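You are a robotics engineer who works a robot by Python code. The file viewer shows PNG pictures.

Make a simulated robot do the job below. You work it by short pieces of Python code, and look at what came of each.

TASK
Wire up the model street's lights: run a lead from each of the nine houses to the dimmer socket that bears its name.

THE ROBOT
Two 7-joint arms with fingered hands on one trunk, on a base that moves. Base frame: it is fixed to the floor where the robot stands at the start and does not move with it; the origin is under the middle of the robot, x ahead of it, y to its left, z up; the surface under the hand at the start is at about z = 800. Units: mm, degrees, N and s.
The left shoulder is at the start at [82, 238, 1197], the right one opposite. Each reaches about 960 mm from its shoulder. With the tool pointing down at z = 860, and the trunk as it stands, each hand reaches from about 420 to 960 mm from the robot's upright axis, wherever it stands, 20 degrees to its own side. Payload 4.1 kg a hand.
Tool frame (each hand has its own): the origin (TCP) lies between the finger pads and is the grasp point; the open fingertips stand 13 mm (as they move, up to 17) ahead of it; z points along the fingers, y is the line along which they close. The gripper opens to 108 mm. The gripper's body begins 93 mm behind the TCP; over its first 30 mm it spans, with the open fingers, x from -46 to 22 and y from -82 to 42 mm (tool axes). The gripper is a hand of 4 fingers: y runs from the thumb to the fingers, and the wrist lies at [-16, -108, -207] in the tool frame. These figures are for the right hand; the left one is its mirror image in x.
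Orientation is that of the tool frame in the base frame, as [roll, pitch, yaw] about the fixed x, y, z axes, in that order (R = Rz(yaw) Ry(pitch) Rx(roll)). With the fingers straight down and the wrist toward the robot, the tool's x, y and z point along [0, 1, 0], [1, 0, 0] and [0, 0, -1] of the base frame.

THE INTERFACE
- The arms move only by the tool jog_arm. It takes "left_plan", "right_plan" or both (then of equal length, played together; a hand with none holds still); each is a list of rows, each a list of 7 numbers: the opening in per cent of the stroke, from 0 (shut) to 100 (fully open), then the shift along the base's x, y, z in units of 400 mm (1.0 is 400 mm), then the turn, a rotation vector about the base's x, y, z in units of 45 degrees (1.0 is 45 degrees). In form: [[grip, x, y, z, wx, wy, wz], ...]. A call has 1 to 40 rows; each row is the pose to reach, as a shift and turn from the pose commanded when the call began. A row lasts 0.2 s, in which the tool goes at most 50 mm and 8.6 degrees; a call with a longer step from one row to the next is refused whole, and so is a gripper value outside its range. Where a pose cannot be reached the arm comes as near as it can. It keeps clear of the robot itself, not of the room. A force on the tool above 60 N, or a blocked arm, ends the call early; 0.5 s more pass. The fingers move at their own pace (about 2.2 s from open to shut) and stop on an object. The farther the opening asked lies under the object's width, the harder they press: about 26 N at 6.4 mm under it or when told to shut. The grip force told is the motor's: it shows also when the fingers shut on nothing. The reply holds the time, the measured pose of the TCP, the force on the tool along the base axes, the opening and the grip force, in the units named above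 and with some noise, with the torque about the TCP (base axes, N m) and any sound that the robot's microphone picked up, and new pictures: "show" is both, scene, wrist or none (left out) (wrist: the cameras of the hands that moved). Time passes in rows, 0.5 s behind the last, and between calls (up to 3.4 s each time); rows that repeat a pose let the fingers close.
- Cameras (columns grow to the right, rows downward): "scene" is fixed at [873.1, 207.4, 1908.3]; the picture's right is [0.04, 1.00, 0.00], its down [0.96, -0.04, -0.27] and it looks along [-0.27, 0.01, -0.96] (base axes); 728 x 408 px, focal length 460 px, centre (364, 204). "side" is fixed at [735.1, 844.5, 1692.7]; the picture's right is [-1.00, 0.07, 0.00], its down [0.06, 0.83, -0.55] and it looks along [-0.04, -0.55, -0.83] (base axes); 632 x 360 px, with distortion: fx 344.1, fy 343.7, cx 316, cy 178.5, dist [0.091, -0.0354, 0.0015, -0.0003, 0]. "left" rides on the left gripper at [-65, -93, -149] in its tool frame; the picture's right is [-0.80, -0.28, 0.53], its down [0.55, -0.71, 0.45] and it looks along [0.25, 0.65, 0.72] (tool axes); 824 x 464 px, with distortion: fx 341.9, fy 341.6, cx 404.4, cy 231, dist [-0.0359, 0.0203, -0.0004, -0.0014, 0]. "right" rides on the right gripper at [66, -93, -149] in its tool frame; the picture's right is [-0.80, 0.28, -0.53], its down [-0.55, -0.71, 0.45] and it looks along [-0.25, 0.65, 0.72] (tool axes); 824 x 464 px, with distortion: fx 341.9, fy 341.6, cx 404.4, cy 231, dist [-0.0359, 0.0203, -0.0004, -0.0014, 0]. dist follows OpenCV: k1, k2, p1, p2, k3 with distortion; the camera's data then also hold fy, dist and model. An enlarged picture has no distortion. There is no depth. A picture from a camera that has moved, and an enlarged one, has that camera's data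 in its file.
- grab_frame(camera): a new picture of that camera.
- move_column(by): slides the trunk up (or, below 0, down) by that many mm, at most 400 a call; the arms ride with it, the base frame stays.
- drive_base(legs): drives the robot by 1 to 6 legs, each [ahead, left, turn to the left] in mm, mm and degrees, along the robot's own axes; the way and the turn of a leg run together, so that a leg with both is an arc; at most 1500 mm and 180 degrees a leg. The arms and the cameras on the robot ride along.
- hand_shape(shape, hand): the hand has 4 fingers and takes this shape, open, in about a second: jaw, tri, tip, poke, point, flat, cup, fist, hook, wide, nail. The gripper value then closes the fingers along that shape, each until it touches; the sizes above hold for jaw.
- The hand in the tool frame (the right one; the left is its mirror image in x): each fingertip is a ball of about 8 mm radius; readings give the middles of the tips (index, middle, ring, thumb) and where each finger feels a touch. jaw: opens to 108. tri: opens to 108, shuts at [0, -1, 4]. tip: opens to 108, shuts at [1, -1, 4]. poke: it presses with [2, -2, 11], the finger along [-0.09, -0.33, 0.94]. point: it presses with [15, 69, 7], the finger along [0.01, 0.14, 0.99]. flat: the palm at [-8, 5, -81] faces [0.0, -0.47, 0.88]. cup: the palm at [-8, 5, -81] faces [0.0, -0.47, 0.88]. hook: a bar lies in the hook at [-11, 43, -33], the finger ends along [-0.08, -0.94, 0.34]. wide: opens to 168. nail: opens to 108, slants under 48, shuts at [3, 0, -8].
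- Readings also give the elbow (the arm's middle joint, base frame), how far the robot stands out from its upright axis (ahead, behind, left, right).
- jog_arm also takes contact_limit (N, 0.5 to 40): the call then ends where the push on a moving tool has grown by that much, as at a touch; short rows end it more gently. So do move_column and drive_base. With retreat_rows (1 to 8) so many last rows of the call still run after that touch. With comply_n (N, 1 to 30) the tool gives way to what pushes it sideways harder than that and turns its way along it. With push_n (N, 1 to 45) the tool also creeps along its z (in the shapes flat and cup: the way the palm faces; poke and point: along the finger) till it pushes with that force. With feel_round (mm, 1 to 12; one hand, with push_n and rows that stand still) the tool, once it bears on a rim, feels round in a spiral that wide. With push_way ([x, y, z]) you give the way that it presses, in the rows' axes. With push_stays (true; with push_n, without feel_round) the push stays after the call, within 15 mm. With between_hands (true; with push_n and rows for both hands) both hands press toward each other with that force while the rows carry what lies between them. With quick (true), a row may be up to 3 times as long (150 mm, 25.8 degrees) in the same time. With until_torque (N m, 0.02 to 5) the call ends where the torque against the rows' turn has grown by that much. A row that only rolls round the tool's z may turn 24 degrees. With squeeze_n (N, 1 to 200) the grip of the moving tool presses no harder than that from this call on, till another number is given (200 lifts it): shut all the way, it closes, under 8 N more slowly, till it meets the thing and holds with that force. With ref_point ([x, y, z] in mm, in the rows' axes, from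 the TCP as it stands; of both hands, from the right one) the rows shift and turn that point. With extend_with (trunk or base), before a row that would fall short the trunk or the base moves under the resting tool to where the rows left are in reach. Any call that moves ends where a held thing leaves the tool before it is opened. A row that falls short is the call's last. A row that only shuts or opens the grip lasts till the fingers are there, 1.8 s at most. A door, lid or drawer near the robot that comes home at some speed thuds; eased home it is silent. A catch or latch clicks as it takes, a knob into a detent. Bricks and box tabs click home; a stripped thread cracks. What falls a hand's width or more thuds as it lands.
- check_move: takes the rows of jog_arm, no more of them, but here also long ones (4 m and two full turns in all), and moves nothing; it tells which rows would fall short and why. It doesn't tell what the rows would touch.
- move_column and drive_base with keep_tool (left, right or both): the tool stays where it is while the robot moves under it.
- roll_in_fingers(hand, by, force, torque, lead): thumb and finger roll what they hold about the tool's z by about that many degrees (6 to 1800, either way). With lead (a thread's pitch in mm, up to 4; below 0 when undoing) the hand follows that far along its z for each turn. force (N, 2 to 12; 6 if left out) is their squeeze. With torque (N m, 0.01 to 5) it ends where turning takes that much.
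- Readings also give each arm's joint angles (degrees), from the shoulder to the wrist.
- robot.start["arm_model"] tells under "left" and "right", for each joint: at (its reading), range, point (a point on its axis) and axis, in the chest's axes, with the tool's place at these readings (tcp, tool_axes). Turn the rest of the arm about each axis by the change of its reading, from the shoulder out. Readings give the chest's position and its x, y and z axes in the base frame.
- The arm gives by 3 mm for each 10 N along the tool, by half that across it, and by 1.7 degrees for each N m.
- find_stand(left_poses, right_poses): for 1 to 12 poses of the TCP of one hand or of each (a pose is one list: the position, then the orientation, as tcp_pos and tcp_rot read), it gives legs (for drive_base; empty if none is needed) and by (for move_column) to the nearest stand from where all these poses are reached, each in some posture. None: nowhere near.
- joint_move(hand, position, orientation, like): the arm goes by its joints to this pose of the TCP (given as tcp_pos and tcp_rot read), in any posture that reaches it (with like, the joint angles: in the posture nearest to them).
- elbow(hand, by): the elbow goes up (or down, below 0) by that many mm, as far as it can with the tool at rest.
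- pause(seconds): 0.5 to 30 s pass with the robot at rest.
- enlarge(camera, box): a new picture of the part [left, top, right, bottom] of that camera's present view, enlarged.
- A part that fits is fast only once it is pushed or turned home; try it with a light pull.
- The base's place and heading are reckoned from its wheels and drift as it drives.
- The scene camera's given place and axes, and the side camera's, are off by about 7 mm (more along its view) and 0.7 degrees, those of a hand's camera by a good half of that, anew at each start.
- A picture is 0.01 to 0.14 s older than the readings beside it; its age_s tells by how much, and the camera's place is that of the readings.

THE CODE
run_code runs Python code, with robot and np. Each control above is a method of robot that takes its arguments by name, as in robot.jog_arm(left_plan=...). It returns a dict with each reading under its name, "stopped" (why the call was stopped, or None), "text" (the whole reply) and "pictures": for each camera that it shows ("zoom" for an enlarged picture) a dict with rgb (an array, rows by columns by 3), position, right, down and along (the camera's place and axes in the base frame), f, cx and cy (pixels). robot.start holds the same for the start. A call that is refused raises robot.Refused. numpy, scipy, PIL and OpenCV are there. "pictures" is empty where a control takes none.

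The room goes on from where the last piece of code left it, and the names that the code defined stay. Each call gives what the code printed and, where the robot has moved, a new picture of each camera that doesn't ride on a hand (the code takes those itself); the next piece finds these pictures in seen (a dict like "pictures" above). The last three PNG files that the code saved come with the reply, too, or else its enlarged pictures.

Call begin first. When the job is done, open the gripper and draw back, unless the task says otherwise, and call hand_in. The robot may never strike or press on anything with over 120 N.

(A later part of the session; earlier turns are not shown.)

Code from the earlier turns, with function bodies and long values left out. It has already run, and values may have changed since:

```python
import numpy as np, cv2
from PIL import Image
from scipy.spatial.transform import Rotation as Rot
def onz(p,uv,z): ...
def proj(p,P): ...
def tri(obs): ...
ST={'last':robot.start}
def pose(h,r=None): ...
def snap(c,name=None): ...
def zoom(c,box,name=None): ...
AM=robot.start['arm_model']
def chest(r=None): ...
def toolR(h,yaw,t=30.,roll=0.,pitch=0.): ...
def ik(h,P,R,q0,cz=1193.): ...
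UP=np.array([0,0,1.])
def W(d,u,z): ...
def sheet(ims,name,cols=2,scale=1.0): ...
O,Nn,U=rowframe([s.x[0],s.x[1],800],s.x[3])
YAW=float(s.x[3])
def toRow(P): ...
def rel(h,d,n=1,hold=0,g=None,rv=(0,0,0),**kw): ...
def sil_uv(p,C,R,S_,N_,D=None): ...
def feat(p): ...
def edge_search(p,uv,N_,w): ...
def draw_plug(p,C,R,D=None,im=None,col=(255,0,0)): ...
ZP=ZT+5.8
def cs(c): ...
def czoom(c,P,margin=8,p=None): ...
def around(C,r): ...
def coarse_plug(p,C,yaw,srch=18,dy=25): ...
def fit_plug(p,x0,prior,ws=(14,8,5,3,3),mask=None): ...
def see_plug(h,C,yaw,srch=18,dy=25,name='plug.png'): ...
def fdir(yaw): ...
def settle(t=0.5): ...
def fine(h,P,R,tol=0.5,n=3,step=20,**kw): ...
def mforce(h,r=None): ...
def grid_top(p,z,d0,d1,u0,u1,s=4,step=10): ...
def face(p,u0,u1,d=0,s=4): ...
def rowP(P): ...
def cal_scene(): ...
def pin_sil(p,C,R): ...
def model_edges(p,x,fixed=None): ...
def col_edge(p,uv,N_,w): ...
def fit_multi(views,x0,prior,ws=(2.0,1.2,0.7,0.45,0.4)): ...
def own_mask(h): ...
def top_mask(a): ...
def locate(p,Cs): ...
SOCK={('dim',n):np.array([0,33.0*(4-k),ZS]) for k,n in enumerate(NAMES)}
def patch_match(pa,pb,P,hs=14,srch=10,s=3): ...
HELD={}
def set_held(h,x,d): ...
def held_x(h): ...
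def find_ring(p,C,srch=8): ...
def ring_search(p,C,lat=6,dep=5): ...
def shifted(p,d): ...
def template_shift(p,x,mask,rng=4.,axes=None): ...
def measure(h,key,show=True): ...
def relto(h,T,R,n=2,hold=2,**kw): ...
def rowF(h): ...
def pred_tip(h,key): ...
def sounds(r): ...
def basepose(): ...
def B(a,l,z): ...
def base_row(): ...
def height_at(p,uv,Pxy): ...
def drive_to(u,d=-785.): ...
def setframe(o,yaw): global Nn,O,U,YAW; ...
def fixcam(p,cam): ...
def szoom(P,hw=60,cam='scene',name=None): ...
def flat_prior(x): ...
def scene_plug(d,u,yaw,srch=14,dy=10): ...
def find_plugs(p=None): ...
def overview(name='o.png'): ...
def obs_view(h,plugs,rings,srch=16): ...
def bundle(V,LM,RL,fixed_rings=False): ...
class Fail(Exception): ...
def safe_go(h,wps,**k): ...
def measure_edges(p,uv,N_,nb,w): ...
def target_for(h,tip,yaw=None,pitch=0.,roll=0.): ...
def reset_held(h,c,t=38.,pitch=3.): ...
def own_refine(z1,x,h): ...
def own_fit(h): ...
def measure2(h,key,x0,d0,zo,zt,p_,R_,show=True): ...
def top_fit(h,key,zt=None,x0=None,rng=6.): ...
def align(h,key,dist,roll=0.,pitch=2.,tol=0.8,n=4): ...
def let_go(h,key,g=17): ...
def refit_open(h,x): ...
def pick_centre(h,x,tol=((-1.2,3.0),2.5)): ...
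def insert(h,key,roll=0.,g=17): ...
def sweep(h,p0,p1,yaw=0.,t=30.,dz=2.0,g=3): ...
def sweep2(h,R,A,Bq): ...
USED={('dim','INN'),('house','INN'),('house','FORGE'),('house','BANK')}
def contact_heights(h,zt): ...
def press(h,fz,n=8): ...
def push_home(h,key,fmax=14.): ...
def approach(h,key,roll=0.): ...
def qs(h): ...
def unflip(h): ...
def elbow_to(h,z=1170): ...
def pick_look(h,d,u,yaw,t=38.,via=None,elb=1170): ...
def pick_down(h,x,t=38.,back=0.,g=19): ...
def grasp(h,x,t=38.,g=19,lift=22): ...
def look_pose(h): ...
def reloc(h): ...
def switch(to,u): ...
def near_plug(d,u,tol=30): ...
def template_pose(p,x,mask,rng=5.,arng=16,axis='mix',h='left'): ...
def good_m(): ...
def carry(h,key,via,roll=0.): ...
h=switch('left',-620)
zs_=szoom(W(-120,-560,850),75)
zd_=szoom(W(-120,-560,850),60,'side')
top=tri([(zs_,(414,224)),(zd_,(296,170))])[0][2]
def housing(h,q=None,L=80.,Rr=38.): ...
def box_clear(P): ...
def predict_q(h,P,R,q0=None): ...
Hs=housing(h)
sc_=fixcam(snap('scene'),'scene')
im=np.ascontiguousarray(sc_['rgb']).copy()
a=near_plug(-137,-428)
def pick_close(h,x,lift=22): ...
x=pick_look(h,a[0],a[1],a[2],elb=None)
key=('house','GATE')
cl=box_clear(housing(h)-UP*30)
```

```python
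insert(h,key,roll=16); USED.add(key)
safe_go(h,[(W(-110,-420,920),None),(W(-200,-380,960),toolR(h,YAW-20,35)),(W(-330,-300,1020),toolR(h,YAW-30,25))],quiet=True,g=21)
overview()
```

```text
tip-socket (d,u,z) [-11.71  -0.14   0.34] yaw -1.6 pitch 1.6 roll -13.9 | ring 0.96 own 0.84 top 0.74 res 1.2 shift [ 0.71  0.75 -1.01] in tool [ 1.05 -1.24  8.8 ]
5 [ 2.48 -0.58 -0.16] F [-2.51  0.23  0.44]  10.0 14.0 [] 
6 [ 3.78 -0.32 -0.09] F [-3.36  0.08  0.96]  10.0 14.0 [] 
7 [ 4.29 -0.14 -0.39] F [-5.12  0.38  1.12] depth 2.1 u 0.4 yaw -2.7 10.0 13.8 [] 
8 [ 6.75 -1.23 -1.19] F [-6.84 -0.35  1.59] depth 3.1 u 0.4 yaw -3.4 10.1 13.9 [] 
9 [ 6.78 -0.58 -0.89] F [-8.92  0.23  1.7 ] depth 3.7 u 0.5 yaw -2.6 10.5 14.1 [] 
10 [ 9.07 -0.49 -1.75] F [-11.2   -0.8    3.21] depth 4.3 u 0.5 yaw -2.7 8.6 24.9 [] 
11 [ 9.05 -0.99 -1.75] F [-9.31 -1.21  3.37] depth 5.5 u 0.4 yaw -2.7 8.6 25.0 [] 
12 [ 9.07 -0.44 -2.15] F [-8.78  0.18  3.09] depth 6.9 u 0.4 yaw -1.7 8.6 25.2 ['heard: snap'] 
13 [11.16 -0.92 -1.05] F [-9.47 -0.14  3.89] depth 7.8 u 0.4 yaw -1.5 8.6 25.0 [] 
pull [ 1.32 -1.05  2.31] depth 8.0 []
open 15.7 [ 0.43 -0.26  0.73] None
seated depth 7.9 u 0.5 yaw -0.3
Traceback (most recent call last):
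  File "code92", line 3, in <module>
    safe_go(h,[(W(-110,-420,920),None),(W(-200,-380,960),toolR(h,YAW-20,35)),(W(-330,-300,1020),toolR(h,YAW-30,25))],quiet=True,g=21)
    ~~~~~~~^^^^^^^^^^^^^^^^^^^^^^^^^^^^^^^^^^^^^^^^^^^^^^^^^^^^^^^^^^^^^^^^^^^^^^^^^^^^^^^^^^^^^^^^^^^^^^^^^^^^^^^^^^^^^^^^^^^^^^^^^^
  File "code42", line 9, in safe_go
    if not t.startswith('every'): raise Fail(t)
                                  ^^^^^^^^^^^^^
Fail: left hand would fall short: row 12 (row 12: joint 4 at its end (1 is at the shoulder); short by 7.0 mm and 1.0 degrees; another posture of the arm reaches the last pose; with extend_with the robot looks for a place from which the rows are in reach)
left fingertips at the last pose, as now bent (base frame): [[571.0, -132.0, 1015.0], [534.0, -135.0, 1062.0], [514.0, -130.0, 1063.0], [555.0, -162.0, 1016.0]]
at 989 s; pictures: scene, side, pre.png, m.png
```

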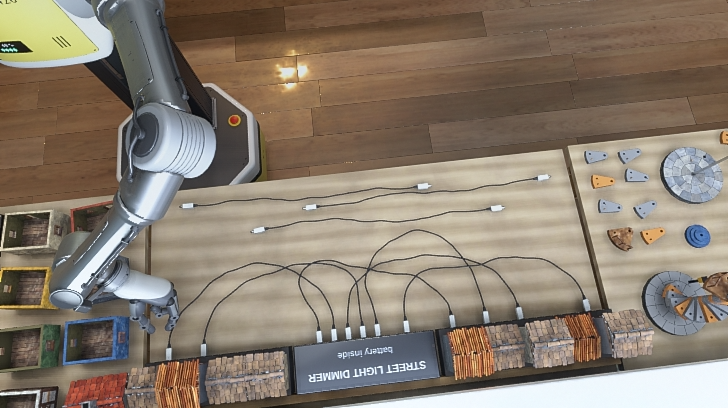

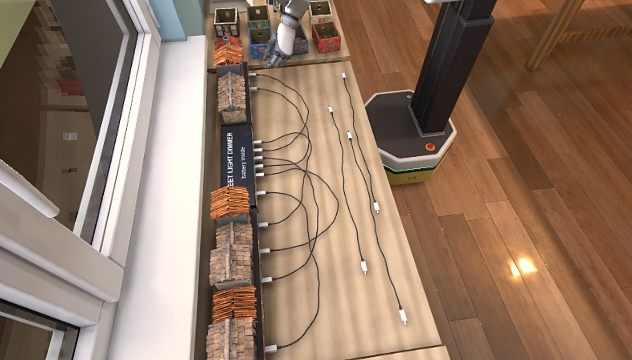

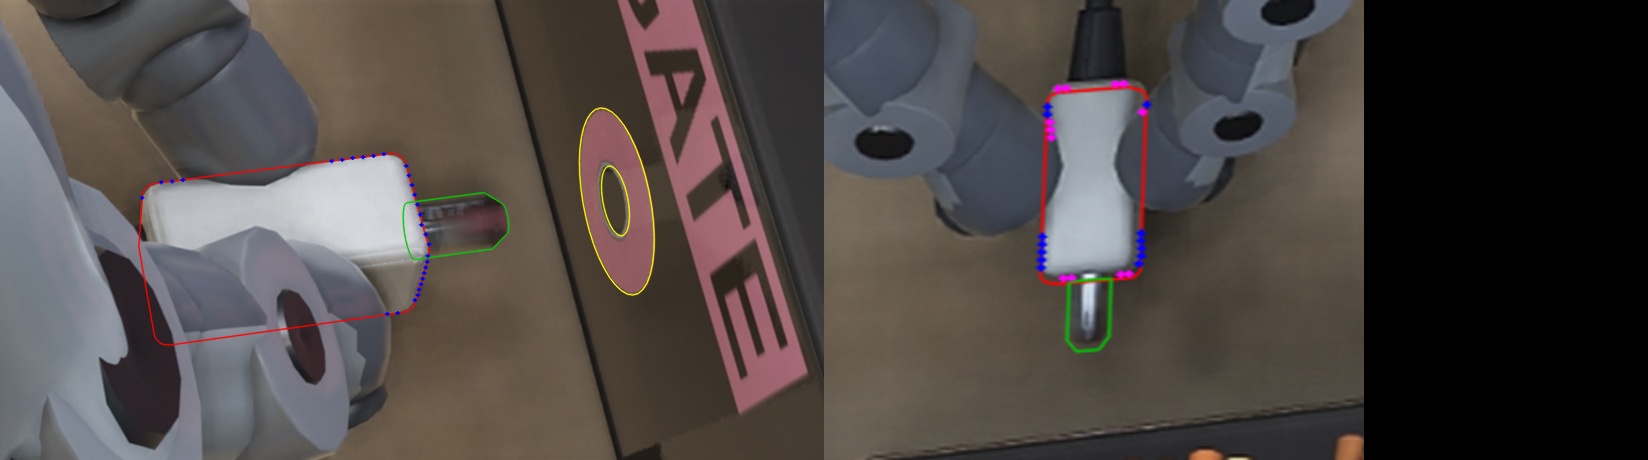

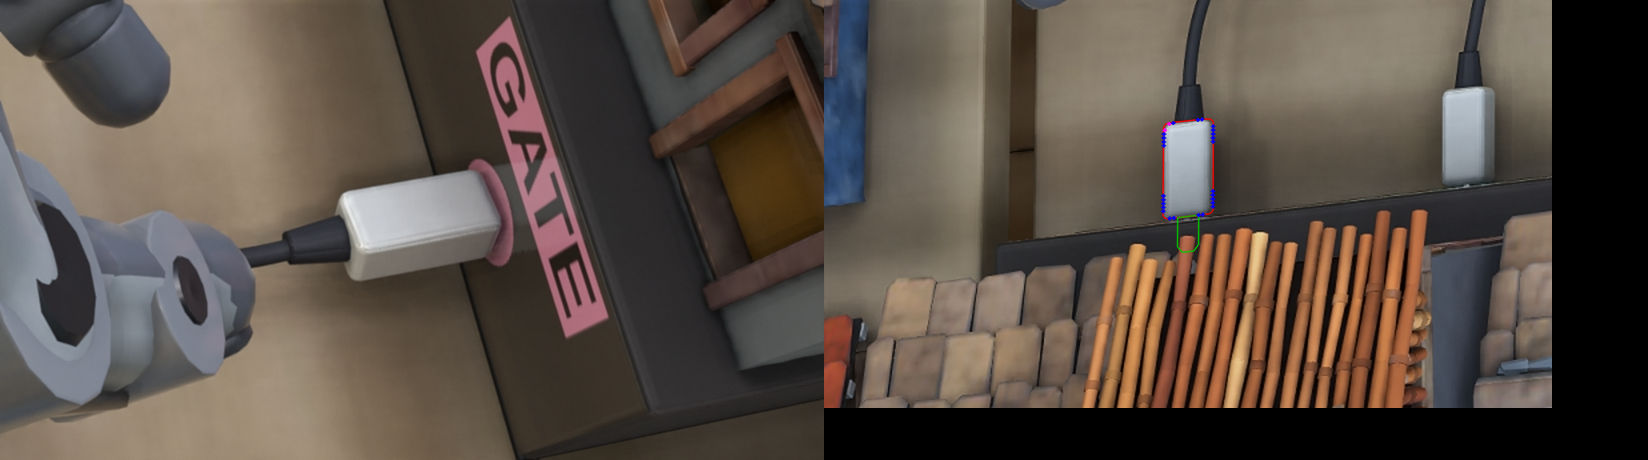

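```python
safe_go(h,[(W(-110,-420,920),None),(W(-200,-380,960),toolR(h,YAW-20,35)),(W(-260,-300,1020),toolR(h,YAW-30,25))],quiet=True,g=21)
elbow_to(h,1230)
h=switch('right',340)
a=near_plug(-265,357)
x=pick_look(h,a[0],a[1],a[2]); grasp(h,x)
key=('dim','SHOP')
carry(h,key,[(W(-258,340,865),None),(W(-215,240,872),toolR(h,YAW+55,38)),(W(-160,125,872),toolR(h,YAW+15,38))])
insert(h,key,g=14); USED.add(key)
safe_go(h,[(W(-200,60,950),toolR(h,YAW+20,35)),(W(-280,0,1030),toolR(h,YAW+30,25))],quiet=True,g=21)
overview()
```

```text
elbow [363.2, 122.1, 1224.2] [  62.2   81.3  -50.   133.7 -124.8   97.6  -48.3]
base (array([-783.53,  347.08]), 0.023428469393618645) None
reloc ['plug', 'ring', 'ring', 'ring'] shift d,u 5.3 5.2 yaw -0.43
[array([-265.04,  357.33,   89.62])]
elbow [550.3, 140.0, 1158.2] [  77.2   38.   -81.3  129.4 -150.5  100.4  -21.2]
[  73.2   51.9  -91.9  121.  -160.1   45.3  -48.2]
plug row [-266.43  357.96  804.8 ] yaw-row 88.9 score 0.84 inl 0.76
down: tcp z 813.6 F [ 0.2  -0.38  1.56] err [0.3  1.02] touch [None, None, None, [-6.3, -19.2, 11.9]]
plug ahead 1.7 left -1.2
pre-closed 9.9 z 813.7 -> 813.7 [0.34 0.04 4.68] [[-4.7, 13.5, 11.1], None, None, [-4.0, -10.7, 9.0]]
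closed 8.8 11.8 z 812.2 -> 812.2 F [ 0.7  -0.18  3.45]
lifted 7.2 8.5 in tool [-0.66  0.48  9.72] pitch 2.6 score 0.44 F [-0.37 -0.08 -0.12]
carried; in tool [-0.91  0.05  9.92] yaw 1.1 pitch 0.3 score 0.78 7.2 8.4 [69.1, 48.1, -79.1, 93.3, -146.0, 97.0, -13.9]
tip-socket (d,u,z) [-25.84  -2.11   3.08] yaw 0.7 pitch 2.6 roll 1.3 | ring 0.97 own 0.74 top 0.81 res 0.2 shift [-1.92 -1.58 -0.55] in tool [-0.95  0.35  9.62]
tip-socket (d,u,z) [-10.66   0.82   0.32] yaw 0.5 pitch 2.2 roll 1.1 | ring 0.94 own 0.71 top 0.82 res 0.3 shift [-1.23 -1.81  0.08] in tool [-0.94 -0.53 10.23]
tip-socket (d,u,z) [-10.85  -0.39  -0.82] yaw 0.5 pitch 2.3 roll 1.1 | ring 0.94 own 0.70 top 0.82 res 0.2 shift [-1.39 -1.92 -0.22] in tool [-0.66  0.29  9.91]
tip-socket (d,u,z) [-10.91   0.49   0.36] yaw 0.6 pitch 2.4 roll 1.0 | ring 0.94 own 0.70 top 0.83 res 0.1 shift [-1.11 -1.95  0.38] in tool [-1.6   0.53  9.22]
0 [-7.43 -0.22  1.76] F [0.1  0.12 0.18]  7.2 8.7 [] 
1 [-5.04 -0.79 -0.04] F [ 0.24  0.04 -0.35]  7.2 8.1 [] 
2 [-0.12  0.06  1.06] F [-0.77  0.47  0.29]  7.3 8.5 [] 
3 [0.78 0.03 0.66] F [-1.58  0.51  0.27]  7.3 9.0 [] 
4 [ 1.67 -0.5   0.16] F [-2.79  0.11  0.57]  7.6 19.1 [] 
5 [ 2.15 -0.57 -0.18] F [-4.59  0.52  0.82] depth 3.1 u -0.0 yaw 0.3 7.1 18.5 [] 
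6 [ 2.45 -0.58 -1.58] F [-6.91  0.46  1.36] depth 4.2 u 0.0 yaw 0.3 7.1 19.9 [] 
7 [ 4.17 -0.14 -0.68] F [-9.65  0.11  1.73] depth 4.9 u -0.0 yaw -0.1 7.2 24.7 [] 
8 [ 4.57  0.05 -1.18] F [-11.36  -0.45   3.07] depth 5.2 u -0.1 yaw -0.5 7.2 24.8 [] 
9 [ 6.46 -0.19 -1.43] F [-13.73  -0.54   3.55] depth 5.3 u -0.1 yaw -0.6 7.2 24.9 [] 
10 [ 6.56 -0.39 -1.78] F [-14.59   0.55   4.64] depth 5.4 u -0.1 yaw -0.3 7.2 24.5 [] 
11 [ 6.65 -0.26 -1.73] F [-14.49   0.48   4.82] depth 5.4 u -0.1 yaw -0.5 7.2 24.8 [] 
12 [ 6.65 -0.26 -1.73] F [-14.21  -0.19   3.74] depth 5.4 u -0.1 yaw -0.5 7.2 24.9 [] 
13 [ 3.88  0.23 -2.18] F [-14.43  -0.31   5.13] depth 5.5 u -0.0 yaw -0.8 7.7 25.1 [] 
14 [ 3.88  0.23 -2.28] F [-14.46  -0.51   4.82] depth 5.5 u -0.0 yaw -0.8 7.8 25.1 [] 
Traceback (most recent call last):
  File "code93", line 9, in <module>
    insert(h,key,g=14); USED.add(key)
    ~~~~~~^^^^^^^^^^^^
  File "code52", line 21, in insert
    if res_ is None: raise Fail('stuck')
                     ^^^^^^^^^^^^^^^^^^^
Fail: stuck
at 1058 s; pictures: scene, side, plug2.png, m.png, pre.png
```

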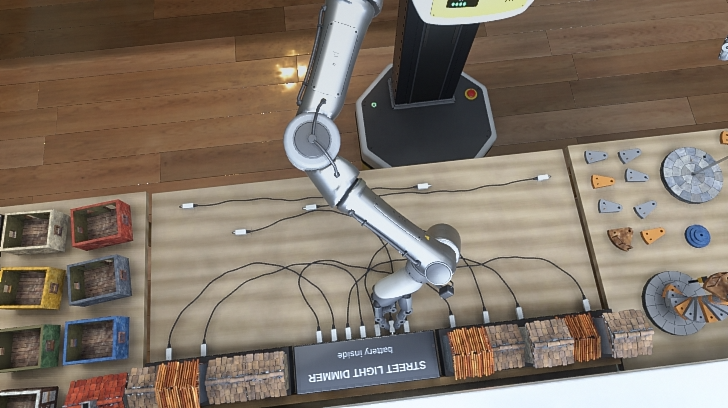

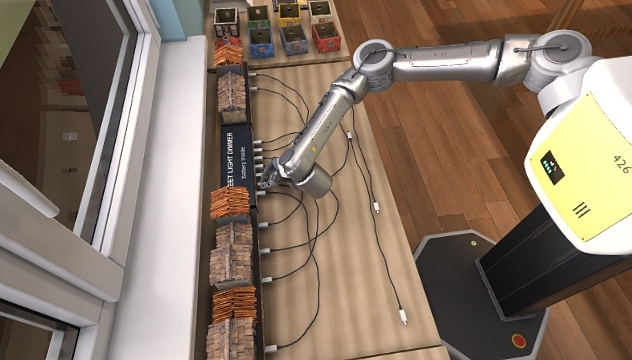

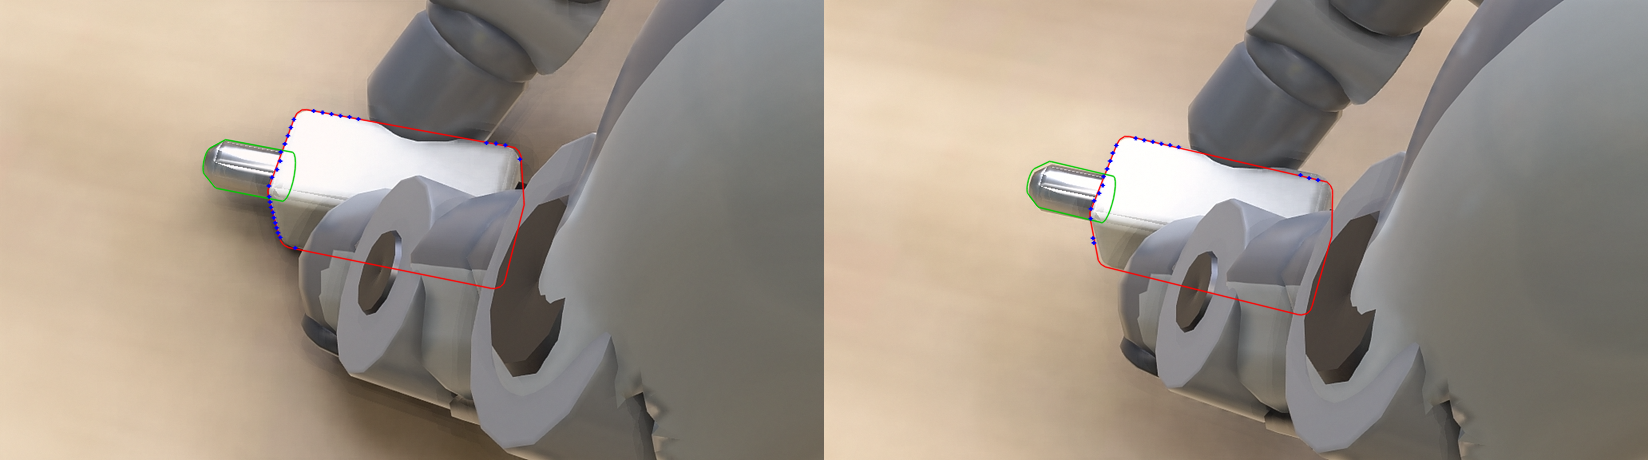

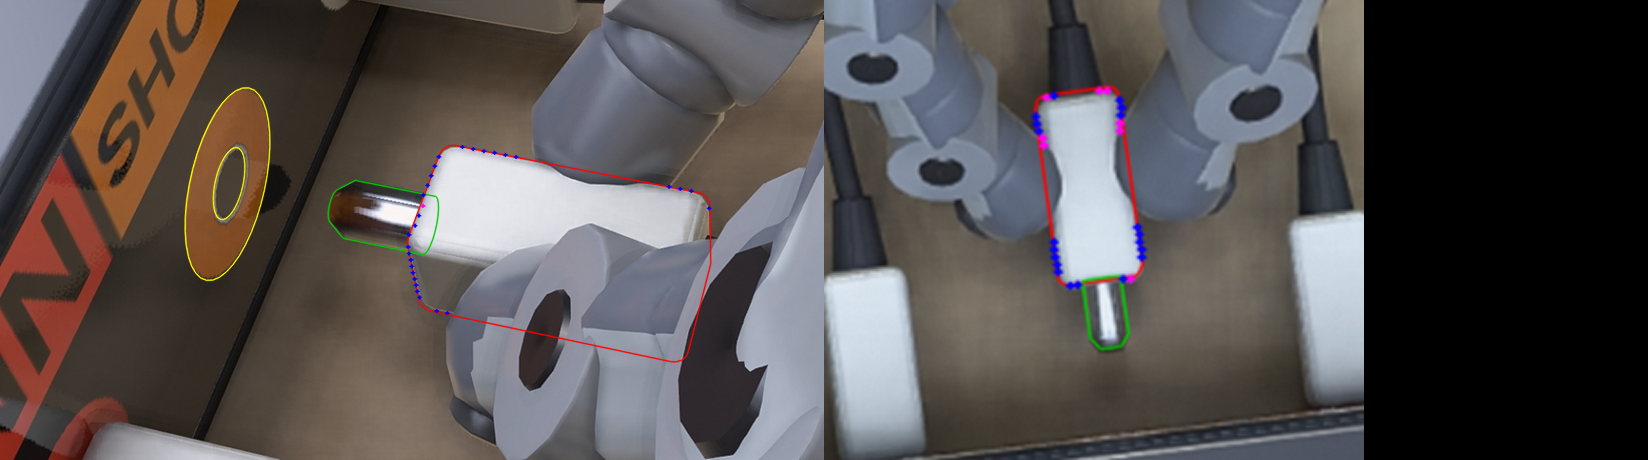

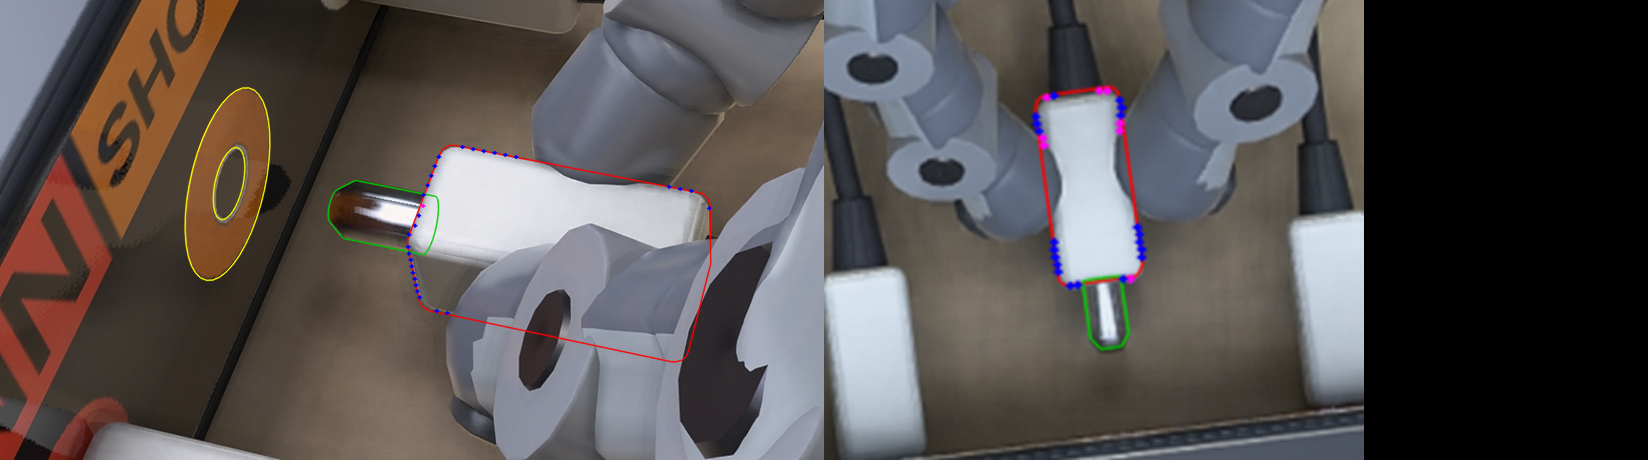

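```python
def tilt(h,key):
    tf=top_fit(h,key); x1=held_x(h); x1[3]=YAW+tf[1]; zo=czoom(h,around(x1[:3]-HELD[h][2],24),6); z1=shifted(zo,HELD[h][2]); om=own_mask(h)
    x1,s1=template_pose(z1,x1,om,6.,0.1,'yaw',h); vd=x1[:3]-z1['position']; vd/=np.linalg.norm(vd); xa=x1.copy()
    x1,im=fit_multi([(z1,om,1)],x1,lambda y:np.r_[(y[:3]-xa[:3])@vd/.5,(y[3]-YAW-tf[1])/.2,(y[4]-xa[4])/10,(y[5]-xa[5])/2],ws=(2,1.5,1.0,.6,.4))
    print('depth %.1f yaw %.1f pitch %.1f'%(tf[0][0],tf[1],x1[4])); sheet([im[0],tf[2]],'m.png'); return x1[4]
tilt(h,key); print(ST['last'].get(h+'_touch'),ST['last'][h+'_fingertips'],ST['last'][h+'_ft_torque'])
```

```text
depth 5.5 yaw -0.9 pitch 7.3
[[1.0, 7.9, 3.5], None, None, [1.5, -4.3, 3.2]] [[1.2, 11.9, 4.3], [-9.1, -2.6, -64.6], [-26.6, -4.2, -71.2], [0.1, -9.2, 3.1]] [-0.01, -0.02, -0.02]
at 1058 s; pictures: m.png
```

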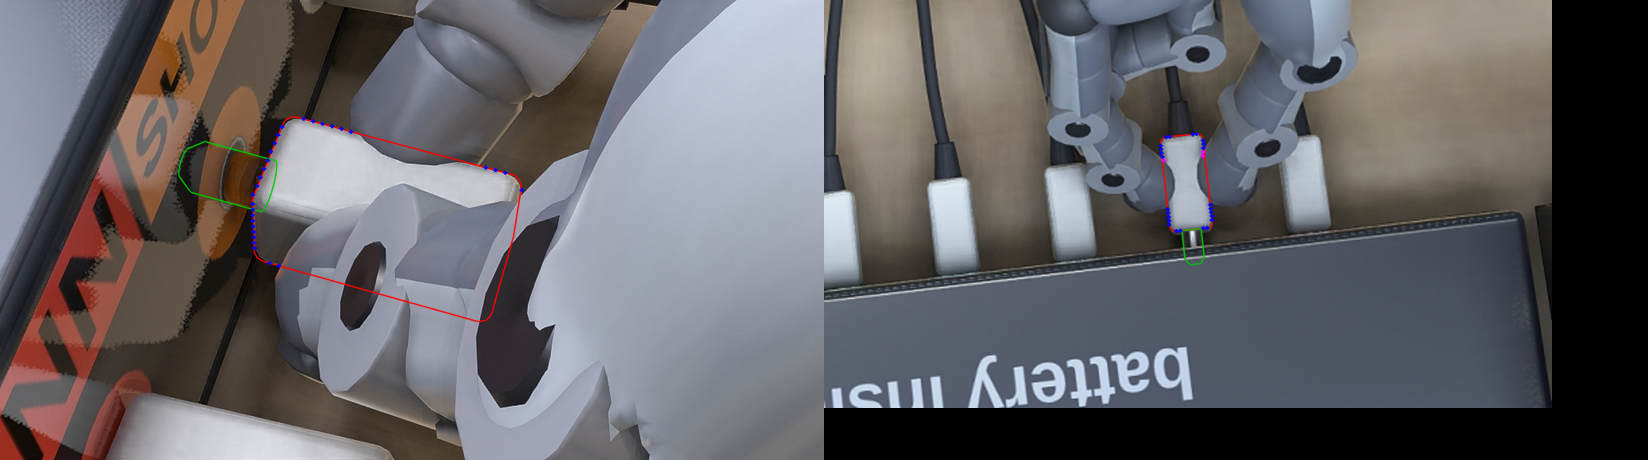

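```python
def free_jam(h,key):
    snapd=False
    for i in range(10):
        pt=tilt(h,key); F=rowF(h)
        r=rel(h,UP*np.clip(pt*0.22,-1.1,1.1)+Nn*(1.3 if -F[0]<10 else 0.4 if -F[0]<13 else 0)+U*np.clip(F[1]*.3,-.5,.5),hold=3); F=rowF(h); snd=sounds(r); snapd|=any('snap' in s_ for s_ in snd)
        print(F,snd,r[h+'_opening'])
        if snapd and -F[0]>9: return True
        if r[h+'_opening']<2.5: return False
    return False
ok=free_jam(h,key); print(ok)
if ok:
    rel(h,Nn*1.2,hold=3); let_go(h,key,14); USED.add(key)
    safe_go(h,[(W(-200,60,950),toolR(h,YAW+20,35)),(W(-280,0,1030),toolR(h,YAW+30,25))],quiet=True,g=21)
    overview()
```

```text
depth 5.5 yaw -0.9 pitch 7.3
[-12.74   0.33   3.79] [] 7.8
depth 6.5 yaw -0.5 pitch 4.8
[-9.9  -0.84  2.35] [] 7.8
depth 7.3 yaw -0.8 pitch 4.2
[-8.98 -0.18  2.09] ['heard: snap'] 7.7
depth 9.3 yaw -0.4 pitch 3.9
[-9.86  0.8   1.78] [] 7.8
True
pull [ 2.91 -0.51  0.44] depth 9.5 []
open 15.8 [ 0.79 -0.05 -0.19] [None, None, None, [-2.2, -25.9, -1.3]]
seated depth 9.5 u -0.1 yaw -0.1
at 1078 s; pictures: scene, side, m.png, o.png
```

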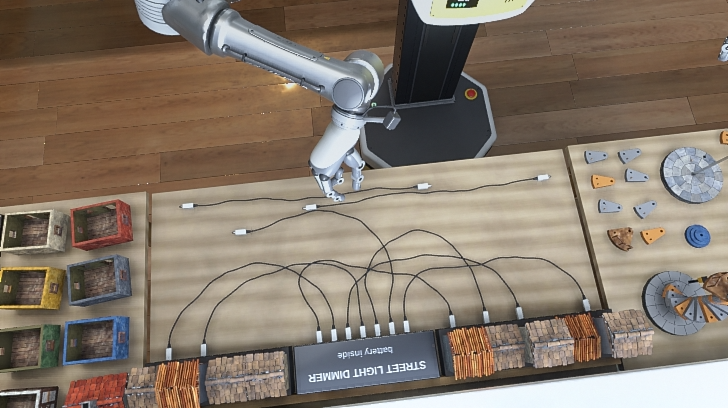

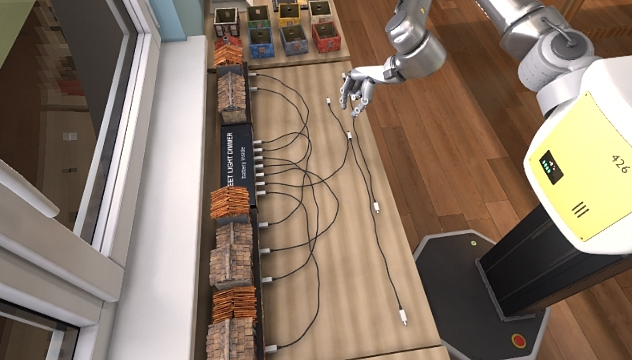

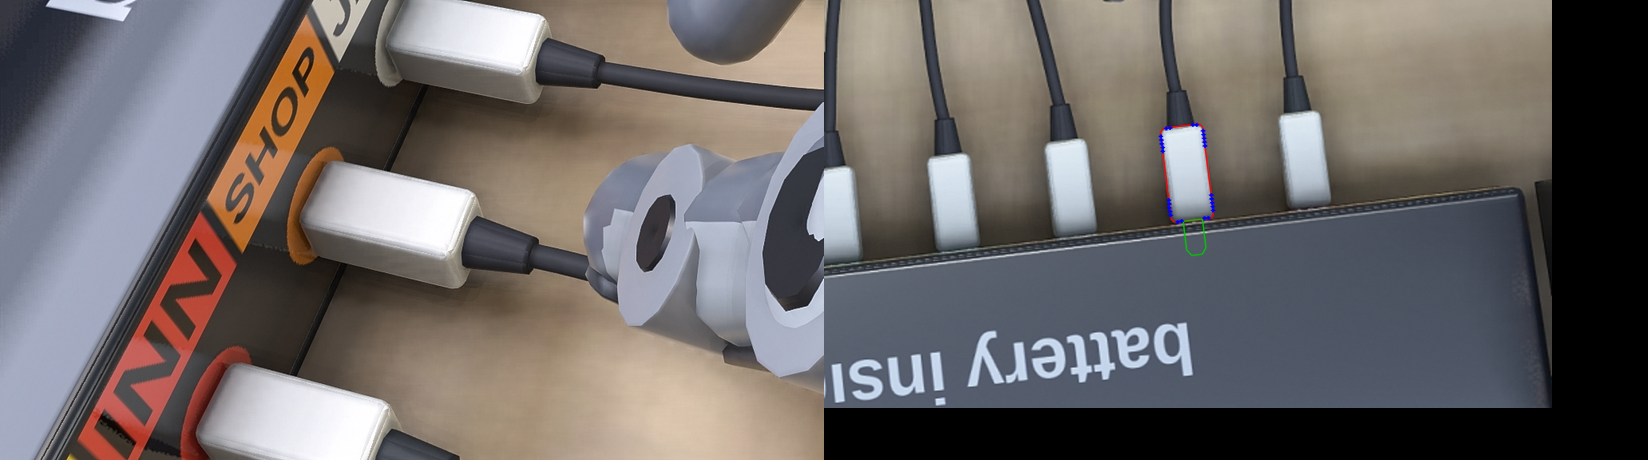

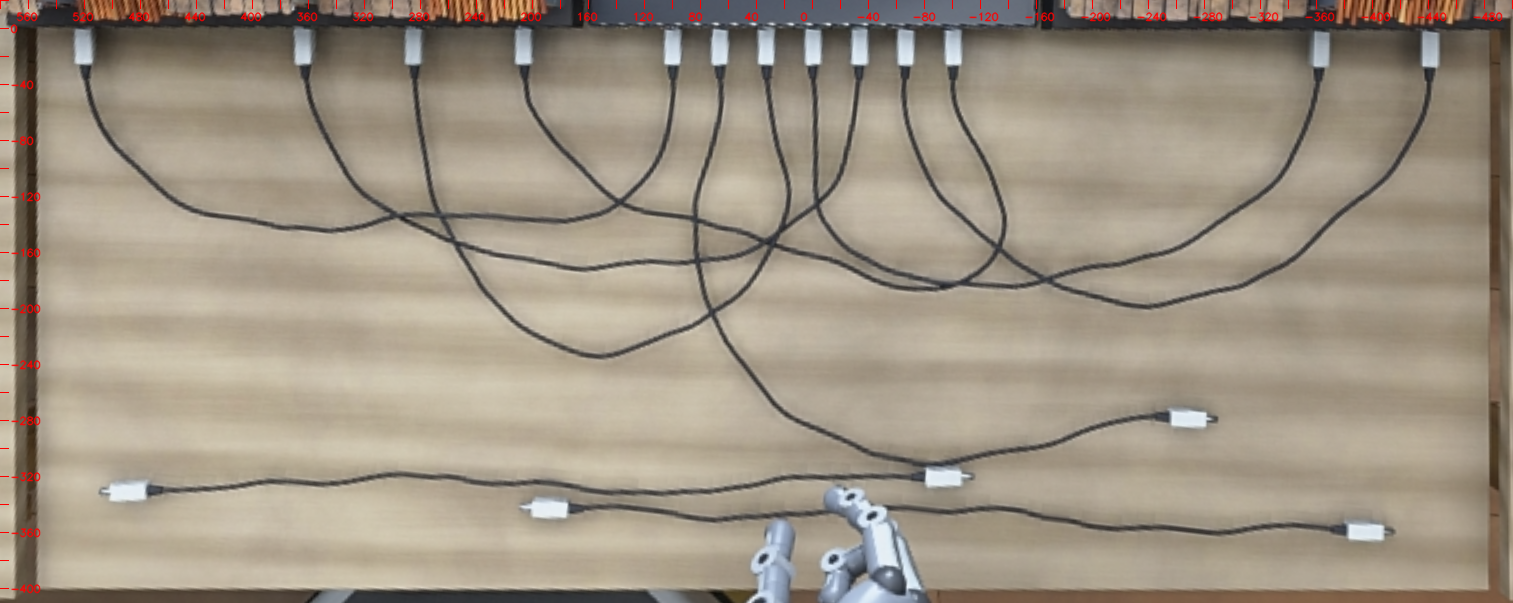

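```python
def push_home(h,key,fmax=13.):
    snapd=False; F=np.zeros(3); depth=None; touched=False; kw={}; log=[]
    def out(v):
        print('\n'.join(log[-7:] if v else log)); return v
    for i in range(30):
        pt=pred_tip(h,key)
        if not touched and pt[0]<2.5:
            step=Nn*min(4.,max(1.5,-pt[0]-1))-U*np.clip(pt[1]*.45,-1,1)-UP*np.clip(pt[2]*.45,-1,1)
        else:
            fwd=1.6 if -F[0]<10 else 0.7
            dz=np.clip(-(0.26*(-F[0]+1.5)-F[2])*0.5,-1.0,0.6); du=np.clip(F[1]*0.35,-.7,.7)
            step=Nn*fwd+UP*dz+U*du
        r=rel(h,step,n=1,hold=3,**kw); kw={}; F=rowF(h); snd=sounds(r); snapd|=any('snap' in s_ or 'click' in s_ for s_ in snd)
        if -F[0]>1.0: touched=True
        depth=None
        if -F[0]>3.5: tf=top_fit(h,key); depth=tf[0][0]+(1.2 if SOCK[key][1]<-170 else 0)
        if depth is not None and depth>3.2 and -F[0]>6: kw={'squeeze_n':25}
        log.append(' '.join(map(str,(i,pred_tip(h,key),'F',F,'' if depth is None else 'depth %.1f u %.1f yaw %.1f'%(depth,tf[0][1],tf[1]),r[h+'_opening'],r[h+'_finger_force'],snd,r['stopped'] or ''))))
        if r[h+'_opening']<2.5: log.append('plug left the fingers'); return out(None)
        if depth is not None and depth<2.2 and -F[0]>6.5:
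            rel(h,-Nn*14,n=4,hold=2); log.append('missed the hole'); return out(False)
        if snapd and -F[0]>10.5: return out(True)
        if -F[0]>fmax-0.5:
            out(None); return True if free_jam(h,key) else None
        if pred_tip(h,key)[0]>17: return out(None)
    return out(None)
h=switch('left',-400)
a=near_plug(-278,-266)
x=pick_look(h,a[0],a[1],a[2],elb=1150); grasp(h,x)
key=('house','SHOP')
carry(h,key,[(W(-268,-262,865),None),(W(-205,-245,872),toolR(h,YAW-45,38)),(W(-140,-212,868),toolR(h,YAW-10,38))])
insert(h,key); USED.add(key)
safe_go(h,[(W(-200,-190,950),toolR(h,YAW-20,35)),(W(-260,-100,1020),toolR(h,YAW-30,25))],quiet=True,g=21)
overview()
```

```text
base (array([-782.66, -399.55]), 0.15324783256852248) None
reloc ['ring', 'ring', 'ring'] shift d,u -1.4 -4.0 yaw -0.31
[array([-277.62, -267.75,  -92.77])]
elbow [416.7, 302.0, 1143.4] [  57.    66.9  -66.7  141.7 -155.6   82.9  -39.4]
[  59.4   75.1  -83.9  119.8 -144.1   21.3  -78.5]
plug row [-275.88 -270.37  804.8 ] yaw-row -92.2 score 0.92 inl 0.89
down: tcp z 814.2 F [-0.38  0.21  1.67] err [-0.41 -0.65] touch [[4.8, 17.5, 12.3], None, None, None]
plug ahead 0.4 left -1.1
pre-closed 9.0 z 814.2 -> 812.0 [ 0.33 -0.21  3.17] [[0.3, 7.9, 8.2], None, None, [3.4, -13.0, 8.8]]
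closed 10.3 12.2 z 811.3 -> 811.3 F [-0.92  0.48  2.99]
lifted 8.3 14.2 in tool [ 1.8  -2.12  6.88] pitch 0.9 score 0.56 F [-0.05  0.1   0.03]
carried; in tool [ 1.4  -2.39  7.22] yaw -0.8 pitch 4.2 score 0.50 8.7 14.0 [70.8, 38.4, -79.0, 90.1, -146.9, 102.3, -9.8]
tip-socket (d,u,z) [-27.     2.77  -0.21] yaw -0.5 pitch -0.7 roll -1.6 | ring 0.96 own 0.44 top 0.82 res 0.4 shift [-0.41  2.97 -2.04] in tool [ 3.13 -1.91  7.04]
tip-socket (d,u,z) [-10.9   -0.74  -0.52] yaw -0.4 pitch 3.1 roll -2.2 | ring 0.94 own 0.55 top 0.76 res 1.2 shift [-1.92  3.35 -2.27] in tool [ 2.83 -1.53  7.71]
tip-socket (d,u,z) [-10.67   0.67   0.37] yaw 0.3 pitch 2.5 roll -2.0 | ring 0.94 own 0.56 top 0.74 res 1.3 shift [-2.3   2.13 -1.51] in tool [ 1.   -1.13  8.47]
7 [ 5.09 -1.34 -0.23] F [-4.65  0.28  0.78] depth 3.9 u 0.5 yaw -1.5 8.6 13.9 [] 
8 [ 5.8  -0.61  0.67] F [-6.57  0.09  1.25] depth 4.7 u 0.4 yaw -1.8 8.6 14.0 [] 
9 [ 7.82 -0.06  0.67] F [-8.   -0.19  1.89] depth 5.2 u 0.5 yaw -2.8 7.2 25.0 [] 
10 [ 8.69 -0.84 -1.28] F [-9.   -0.36  2.04] depth 7.0 u 0.6 yaw -2.8 7.2 25.2 [] 
11 [11.5  -0.35 -0.78] F [-8.66 -0.01  2.4 ] depth 8.3 u 0.4 yaw -2.7 7.2 25.5 [] 
12 [12.01 -0.1  -0.58] F [-8.35 -0.87  2.24] depth 10.1 u 0.2 yaw -3.5 7.2 24.9 ['heard: snap'] 
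13 [12.51 -0.33 -0.13] F [-10.69  -0.47   2.4 ] depth 10.5 u 0.4 yaw -2.3 7.0 24.6 [] 
pull [ 2.18 -0.21  0.22] depth 9.2 []
open 17.4 [0.3  0.19 0.11] None
seated depth 9.0 u 0.3 yaw -1.3
at 1151 s; pictures: scene, side, pre.png, m.png, o.png
```

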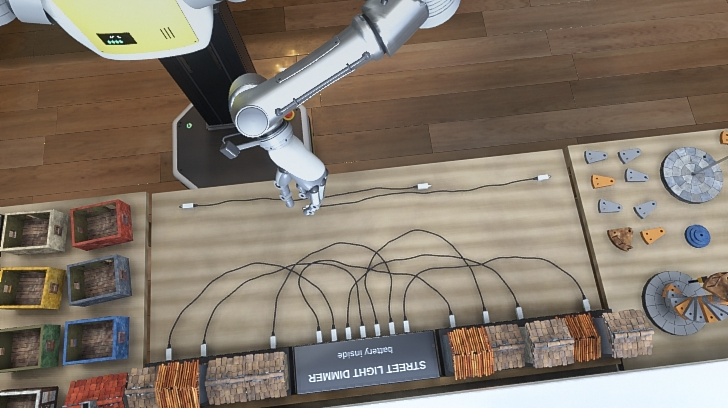

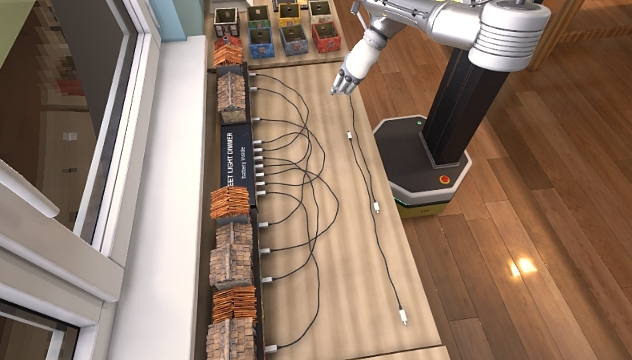

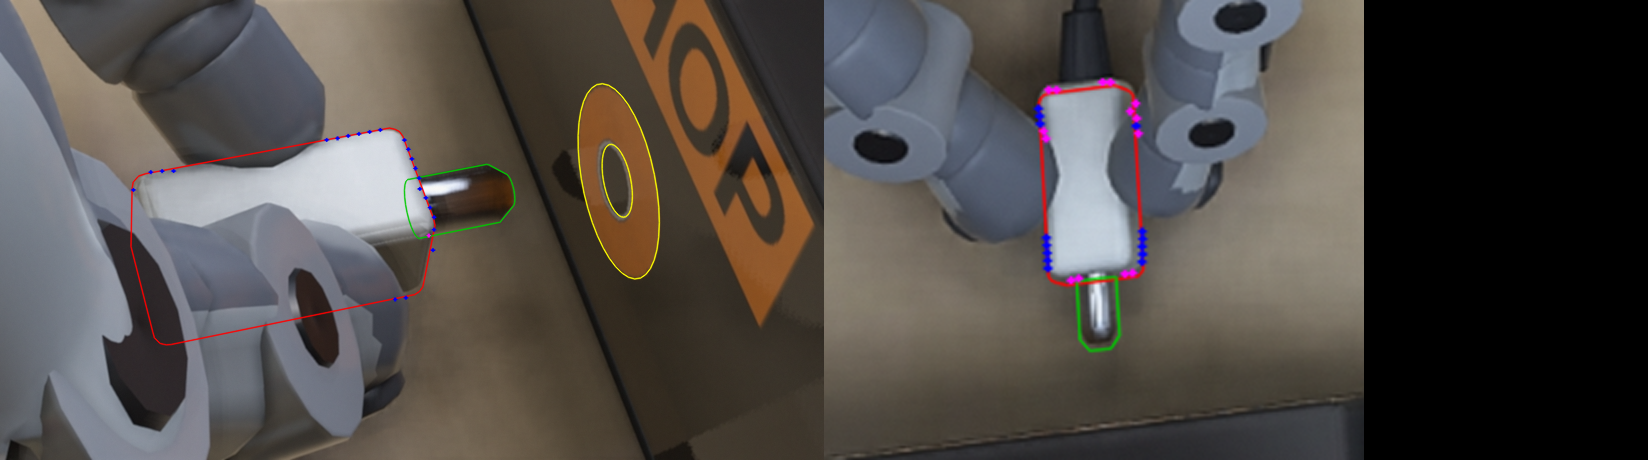

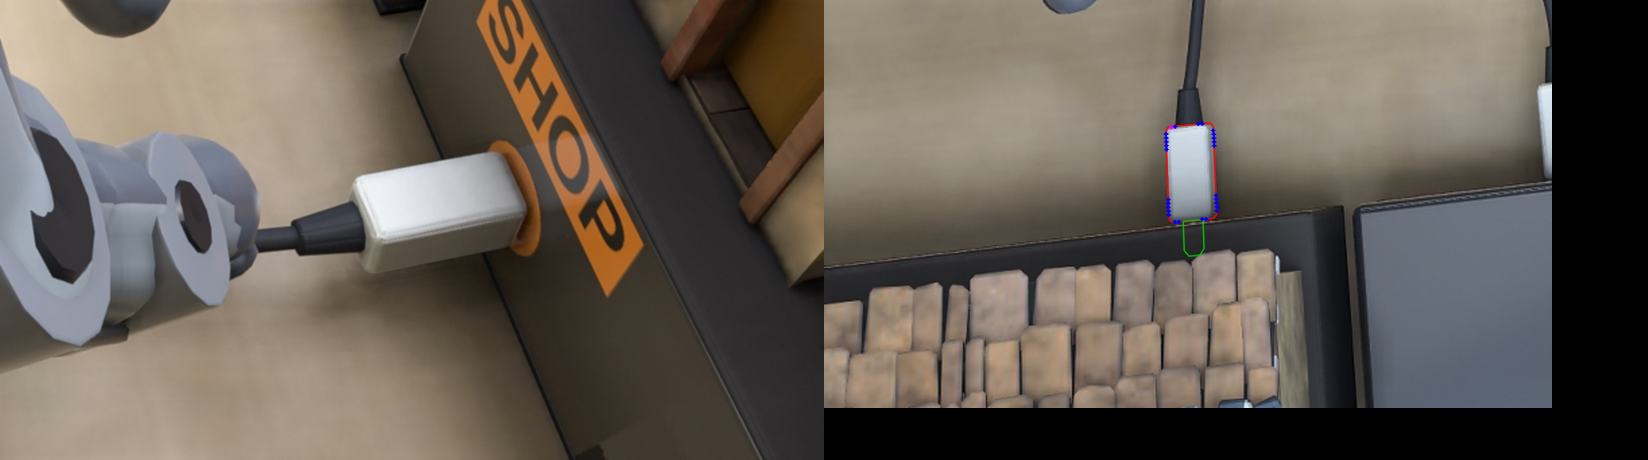

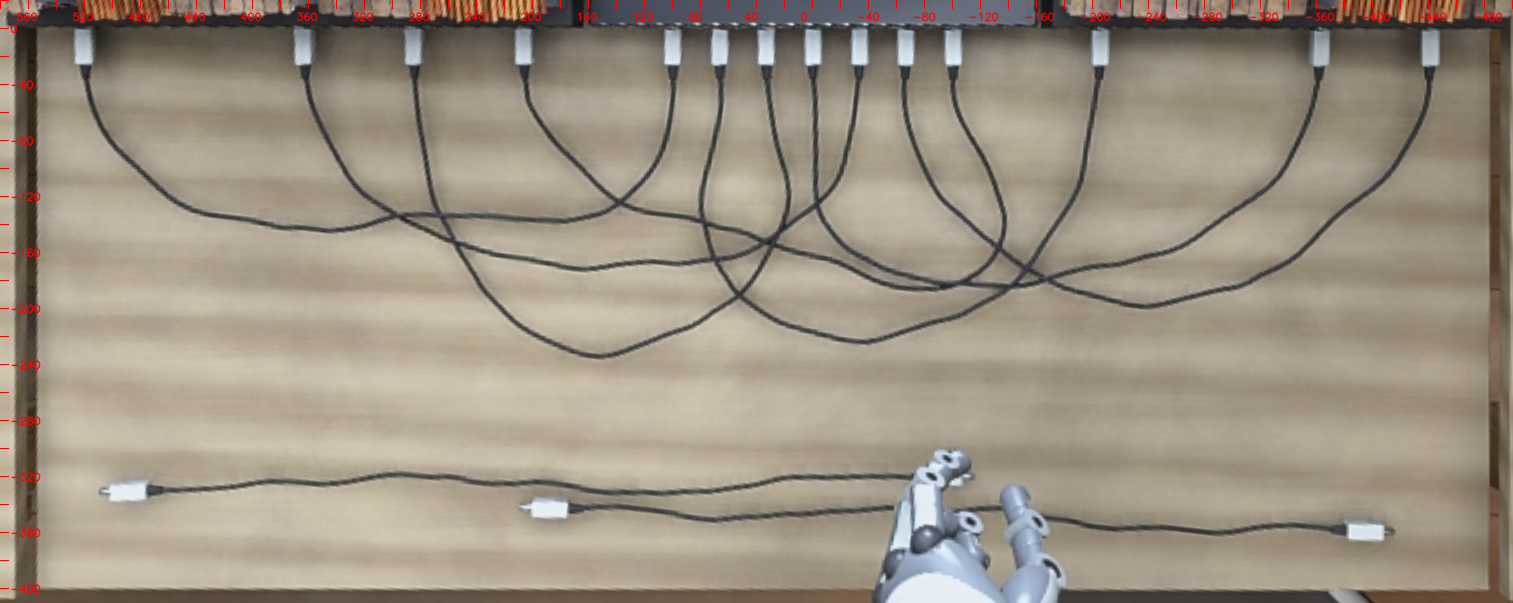

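```python
import inspect
print(USED)
print({k:np.round(toRow(v),1).tolist() if np.ndim(v)==1 and len(v)==3 else v for k,v in SOCK.items()})
overview()
print(find_plugs())
```

```text
{('dim', 'JAIL'), ('house', 'INN'), ('dim', 'INN'), ('house', 'FORGE'), ('dim', 'FORGE'), ('house', 'GATE'), ('house', 'BANK'), ('house', 'JAIL'), ('dim', 'BANK'), ('house', 'HALL'), ('dim', 'HALL'), ('house', 'SHOP'), ('dim', 'GATE'), ('dim', 'SHOP')}
{('dim', 'MILL'): [-884.3, -15.5, 817.3], ('dim', 'INN'): [-885.1, -48.5, 817.3], ('dim', 'SHOP'): [-885.9, -81.5, 817.3], ('dim', 'JAIL'): [-886.7, -114.5, 817.3], ('dim', 'HALL'): [-887.6, -147.5, 817.3], ('dim', 'FORGE'): [-888.4, -180.5, 817.3], ('dim', 'GATE'): [-889.2, -213.5, 817.3], ('dim', 'BANK'): [-890.1, -246.4, 817.3], ('dim', 'DOCK'): [-890.9, -279.4, 817.3], ('house', 'BANK'): [-882.4, 57.0, 817.5], ('house', 'JAIL'): [-880.5, 133.6, 817.5], ('house', 'FORGE'): [-878.5, 211.8, 817.5], ('house', 'MILL'): [-876.6, 289.0, 817.5], ('house', 'INN'): [-874.6, 366.8, 817.5], ('house', 'SHOP'): [-892.7, -350.3, 817.3], ('house', 'DOCK'): [-894.6, -427.9, 817.3], ('house', 'HALL'): [-896.6, -505.5, 817.3], ('house', 'GATE'): [-898.5, -583.1, 817.3]}
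[array([-14.11, -66.76,  -0.08]), array([-14.13,  99.29,  -0.46]), array([-14.26,  65.71,  -0.79]), array([-14.38,  32.68,   0.98]), array([-14.55,  -0.75,   1.75]), array([-14.6 , -33.7 ,  -0.92]), array([ -14.8 , -100.32,    3.27]), array([-329.93,  486.82,   94.56]), array([-341.62,  187.92,   90.66]), array([-355.83,  -65.24,   -6.28]), array([-358.32, -393.25,  -91.7 ]), array([-393.36, -153.18,  -64.28])]
at 1151 s; pictures: o.png
```

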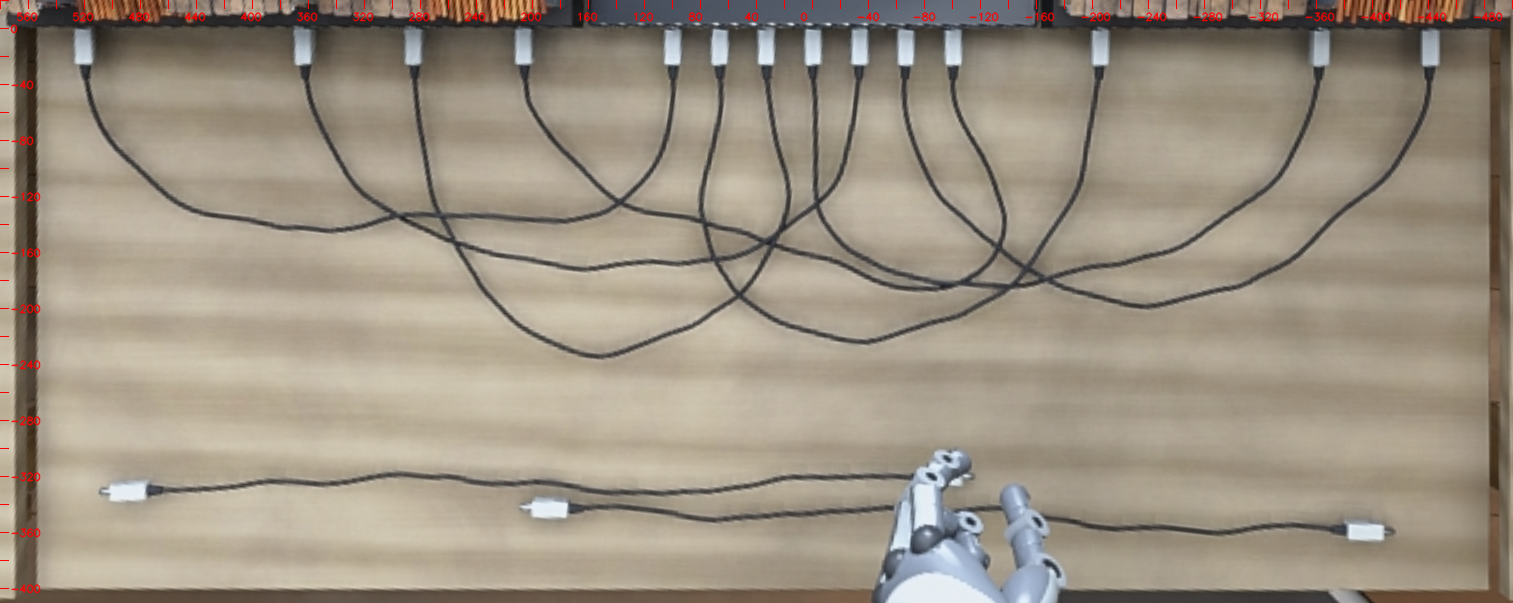

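```python
print(h, SOCK[('dim','MILL')])
drive_to(-170); look_pose(h); reloc(h)
overview()
print(find_plugs())
```

```text
left [  0.  132.  817.3]
base (array([-787.14, -171.61]), 0.8606915506130126) None
reloc ['ring', 'ring'] shift d,u 3.9 0.3 yaw 0.12
[array([-14.07, -66.77,  -0.15]), array([-14.09,  99.3 ,  -0.72]), array([-14.27,  32.7 ,   0.88]), array([-14.32,  65.71,  -0.91]), array([-14.41, -33.71,  -0.58]), array([-14.47,  -0.64,   1.52]), array([ -14.8 , -100.29,    3.26]), array([ -16.55, -439.66,    3.54]), array([-319.95,  -94.81,  -86.38]), array([-329.85,  486.7 ,   94.16]), array([-349.01,  148.37,   -9.02]), array([-358.37, -393.12,  -91.61]), array([-391.31,  129.37,  -54.14])]
at 1156 s; pictures: scene, side, o.png
```

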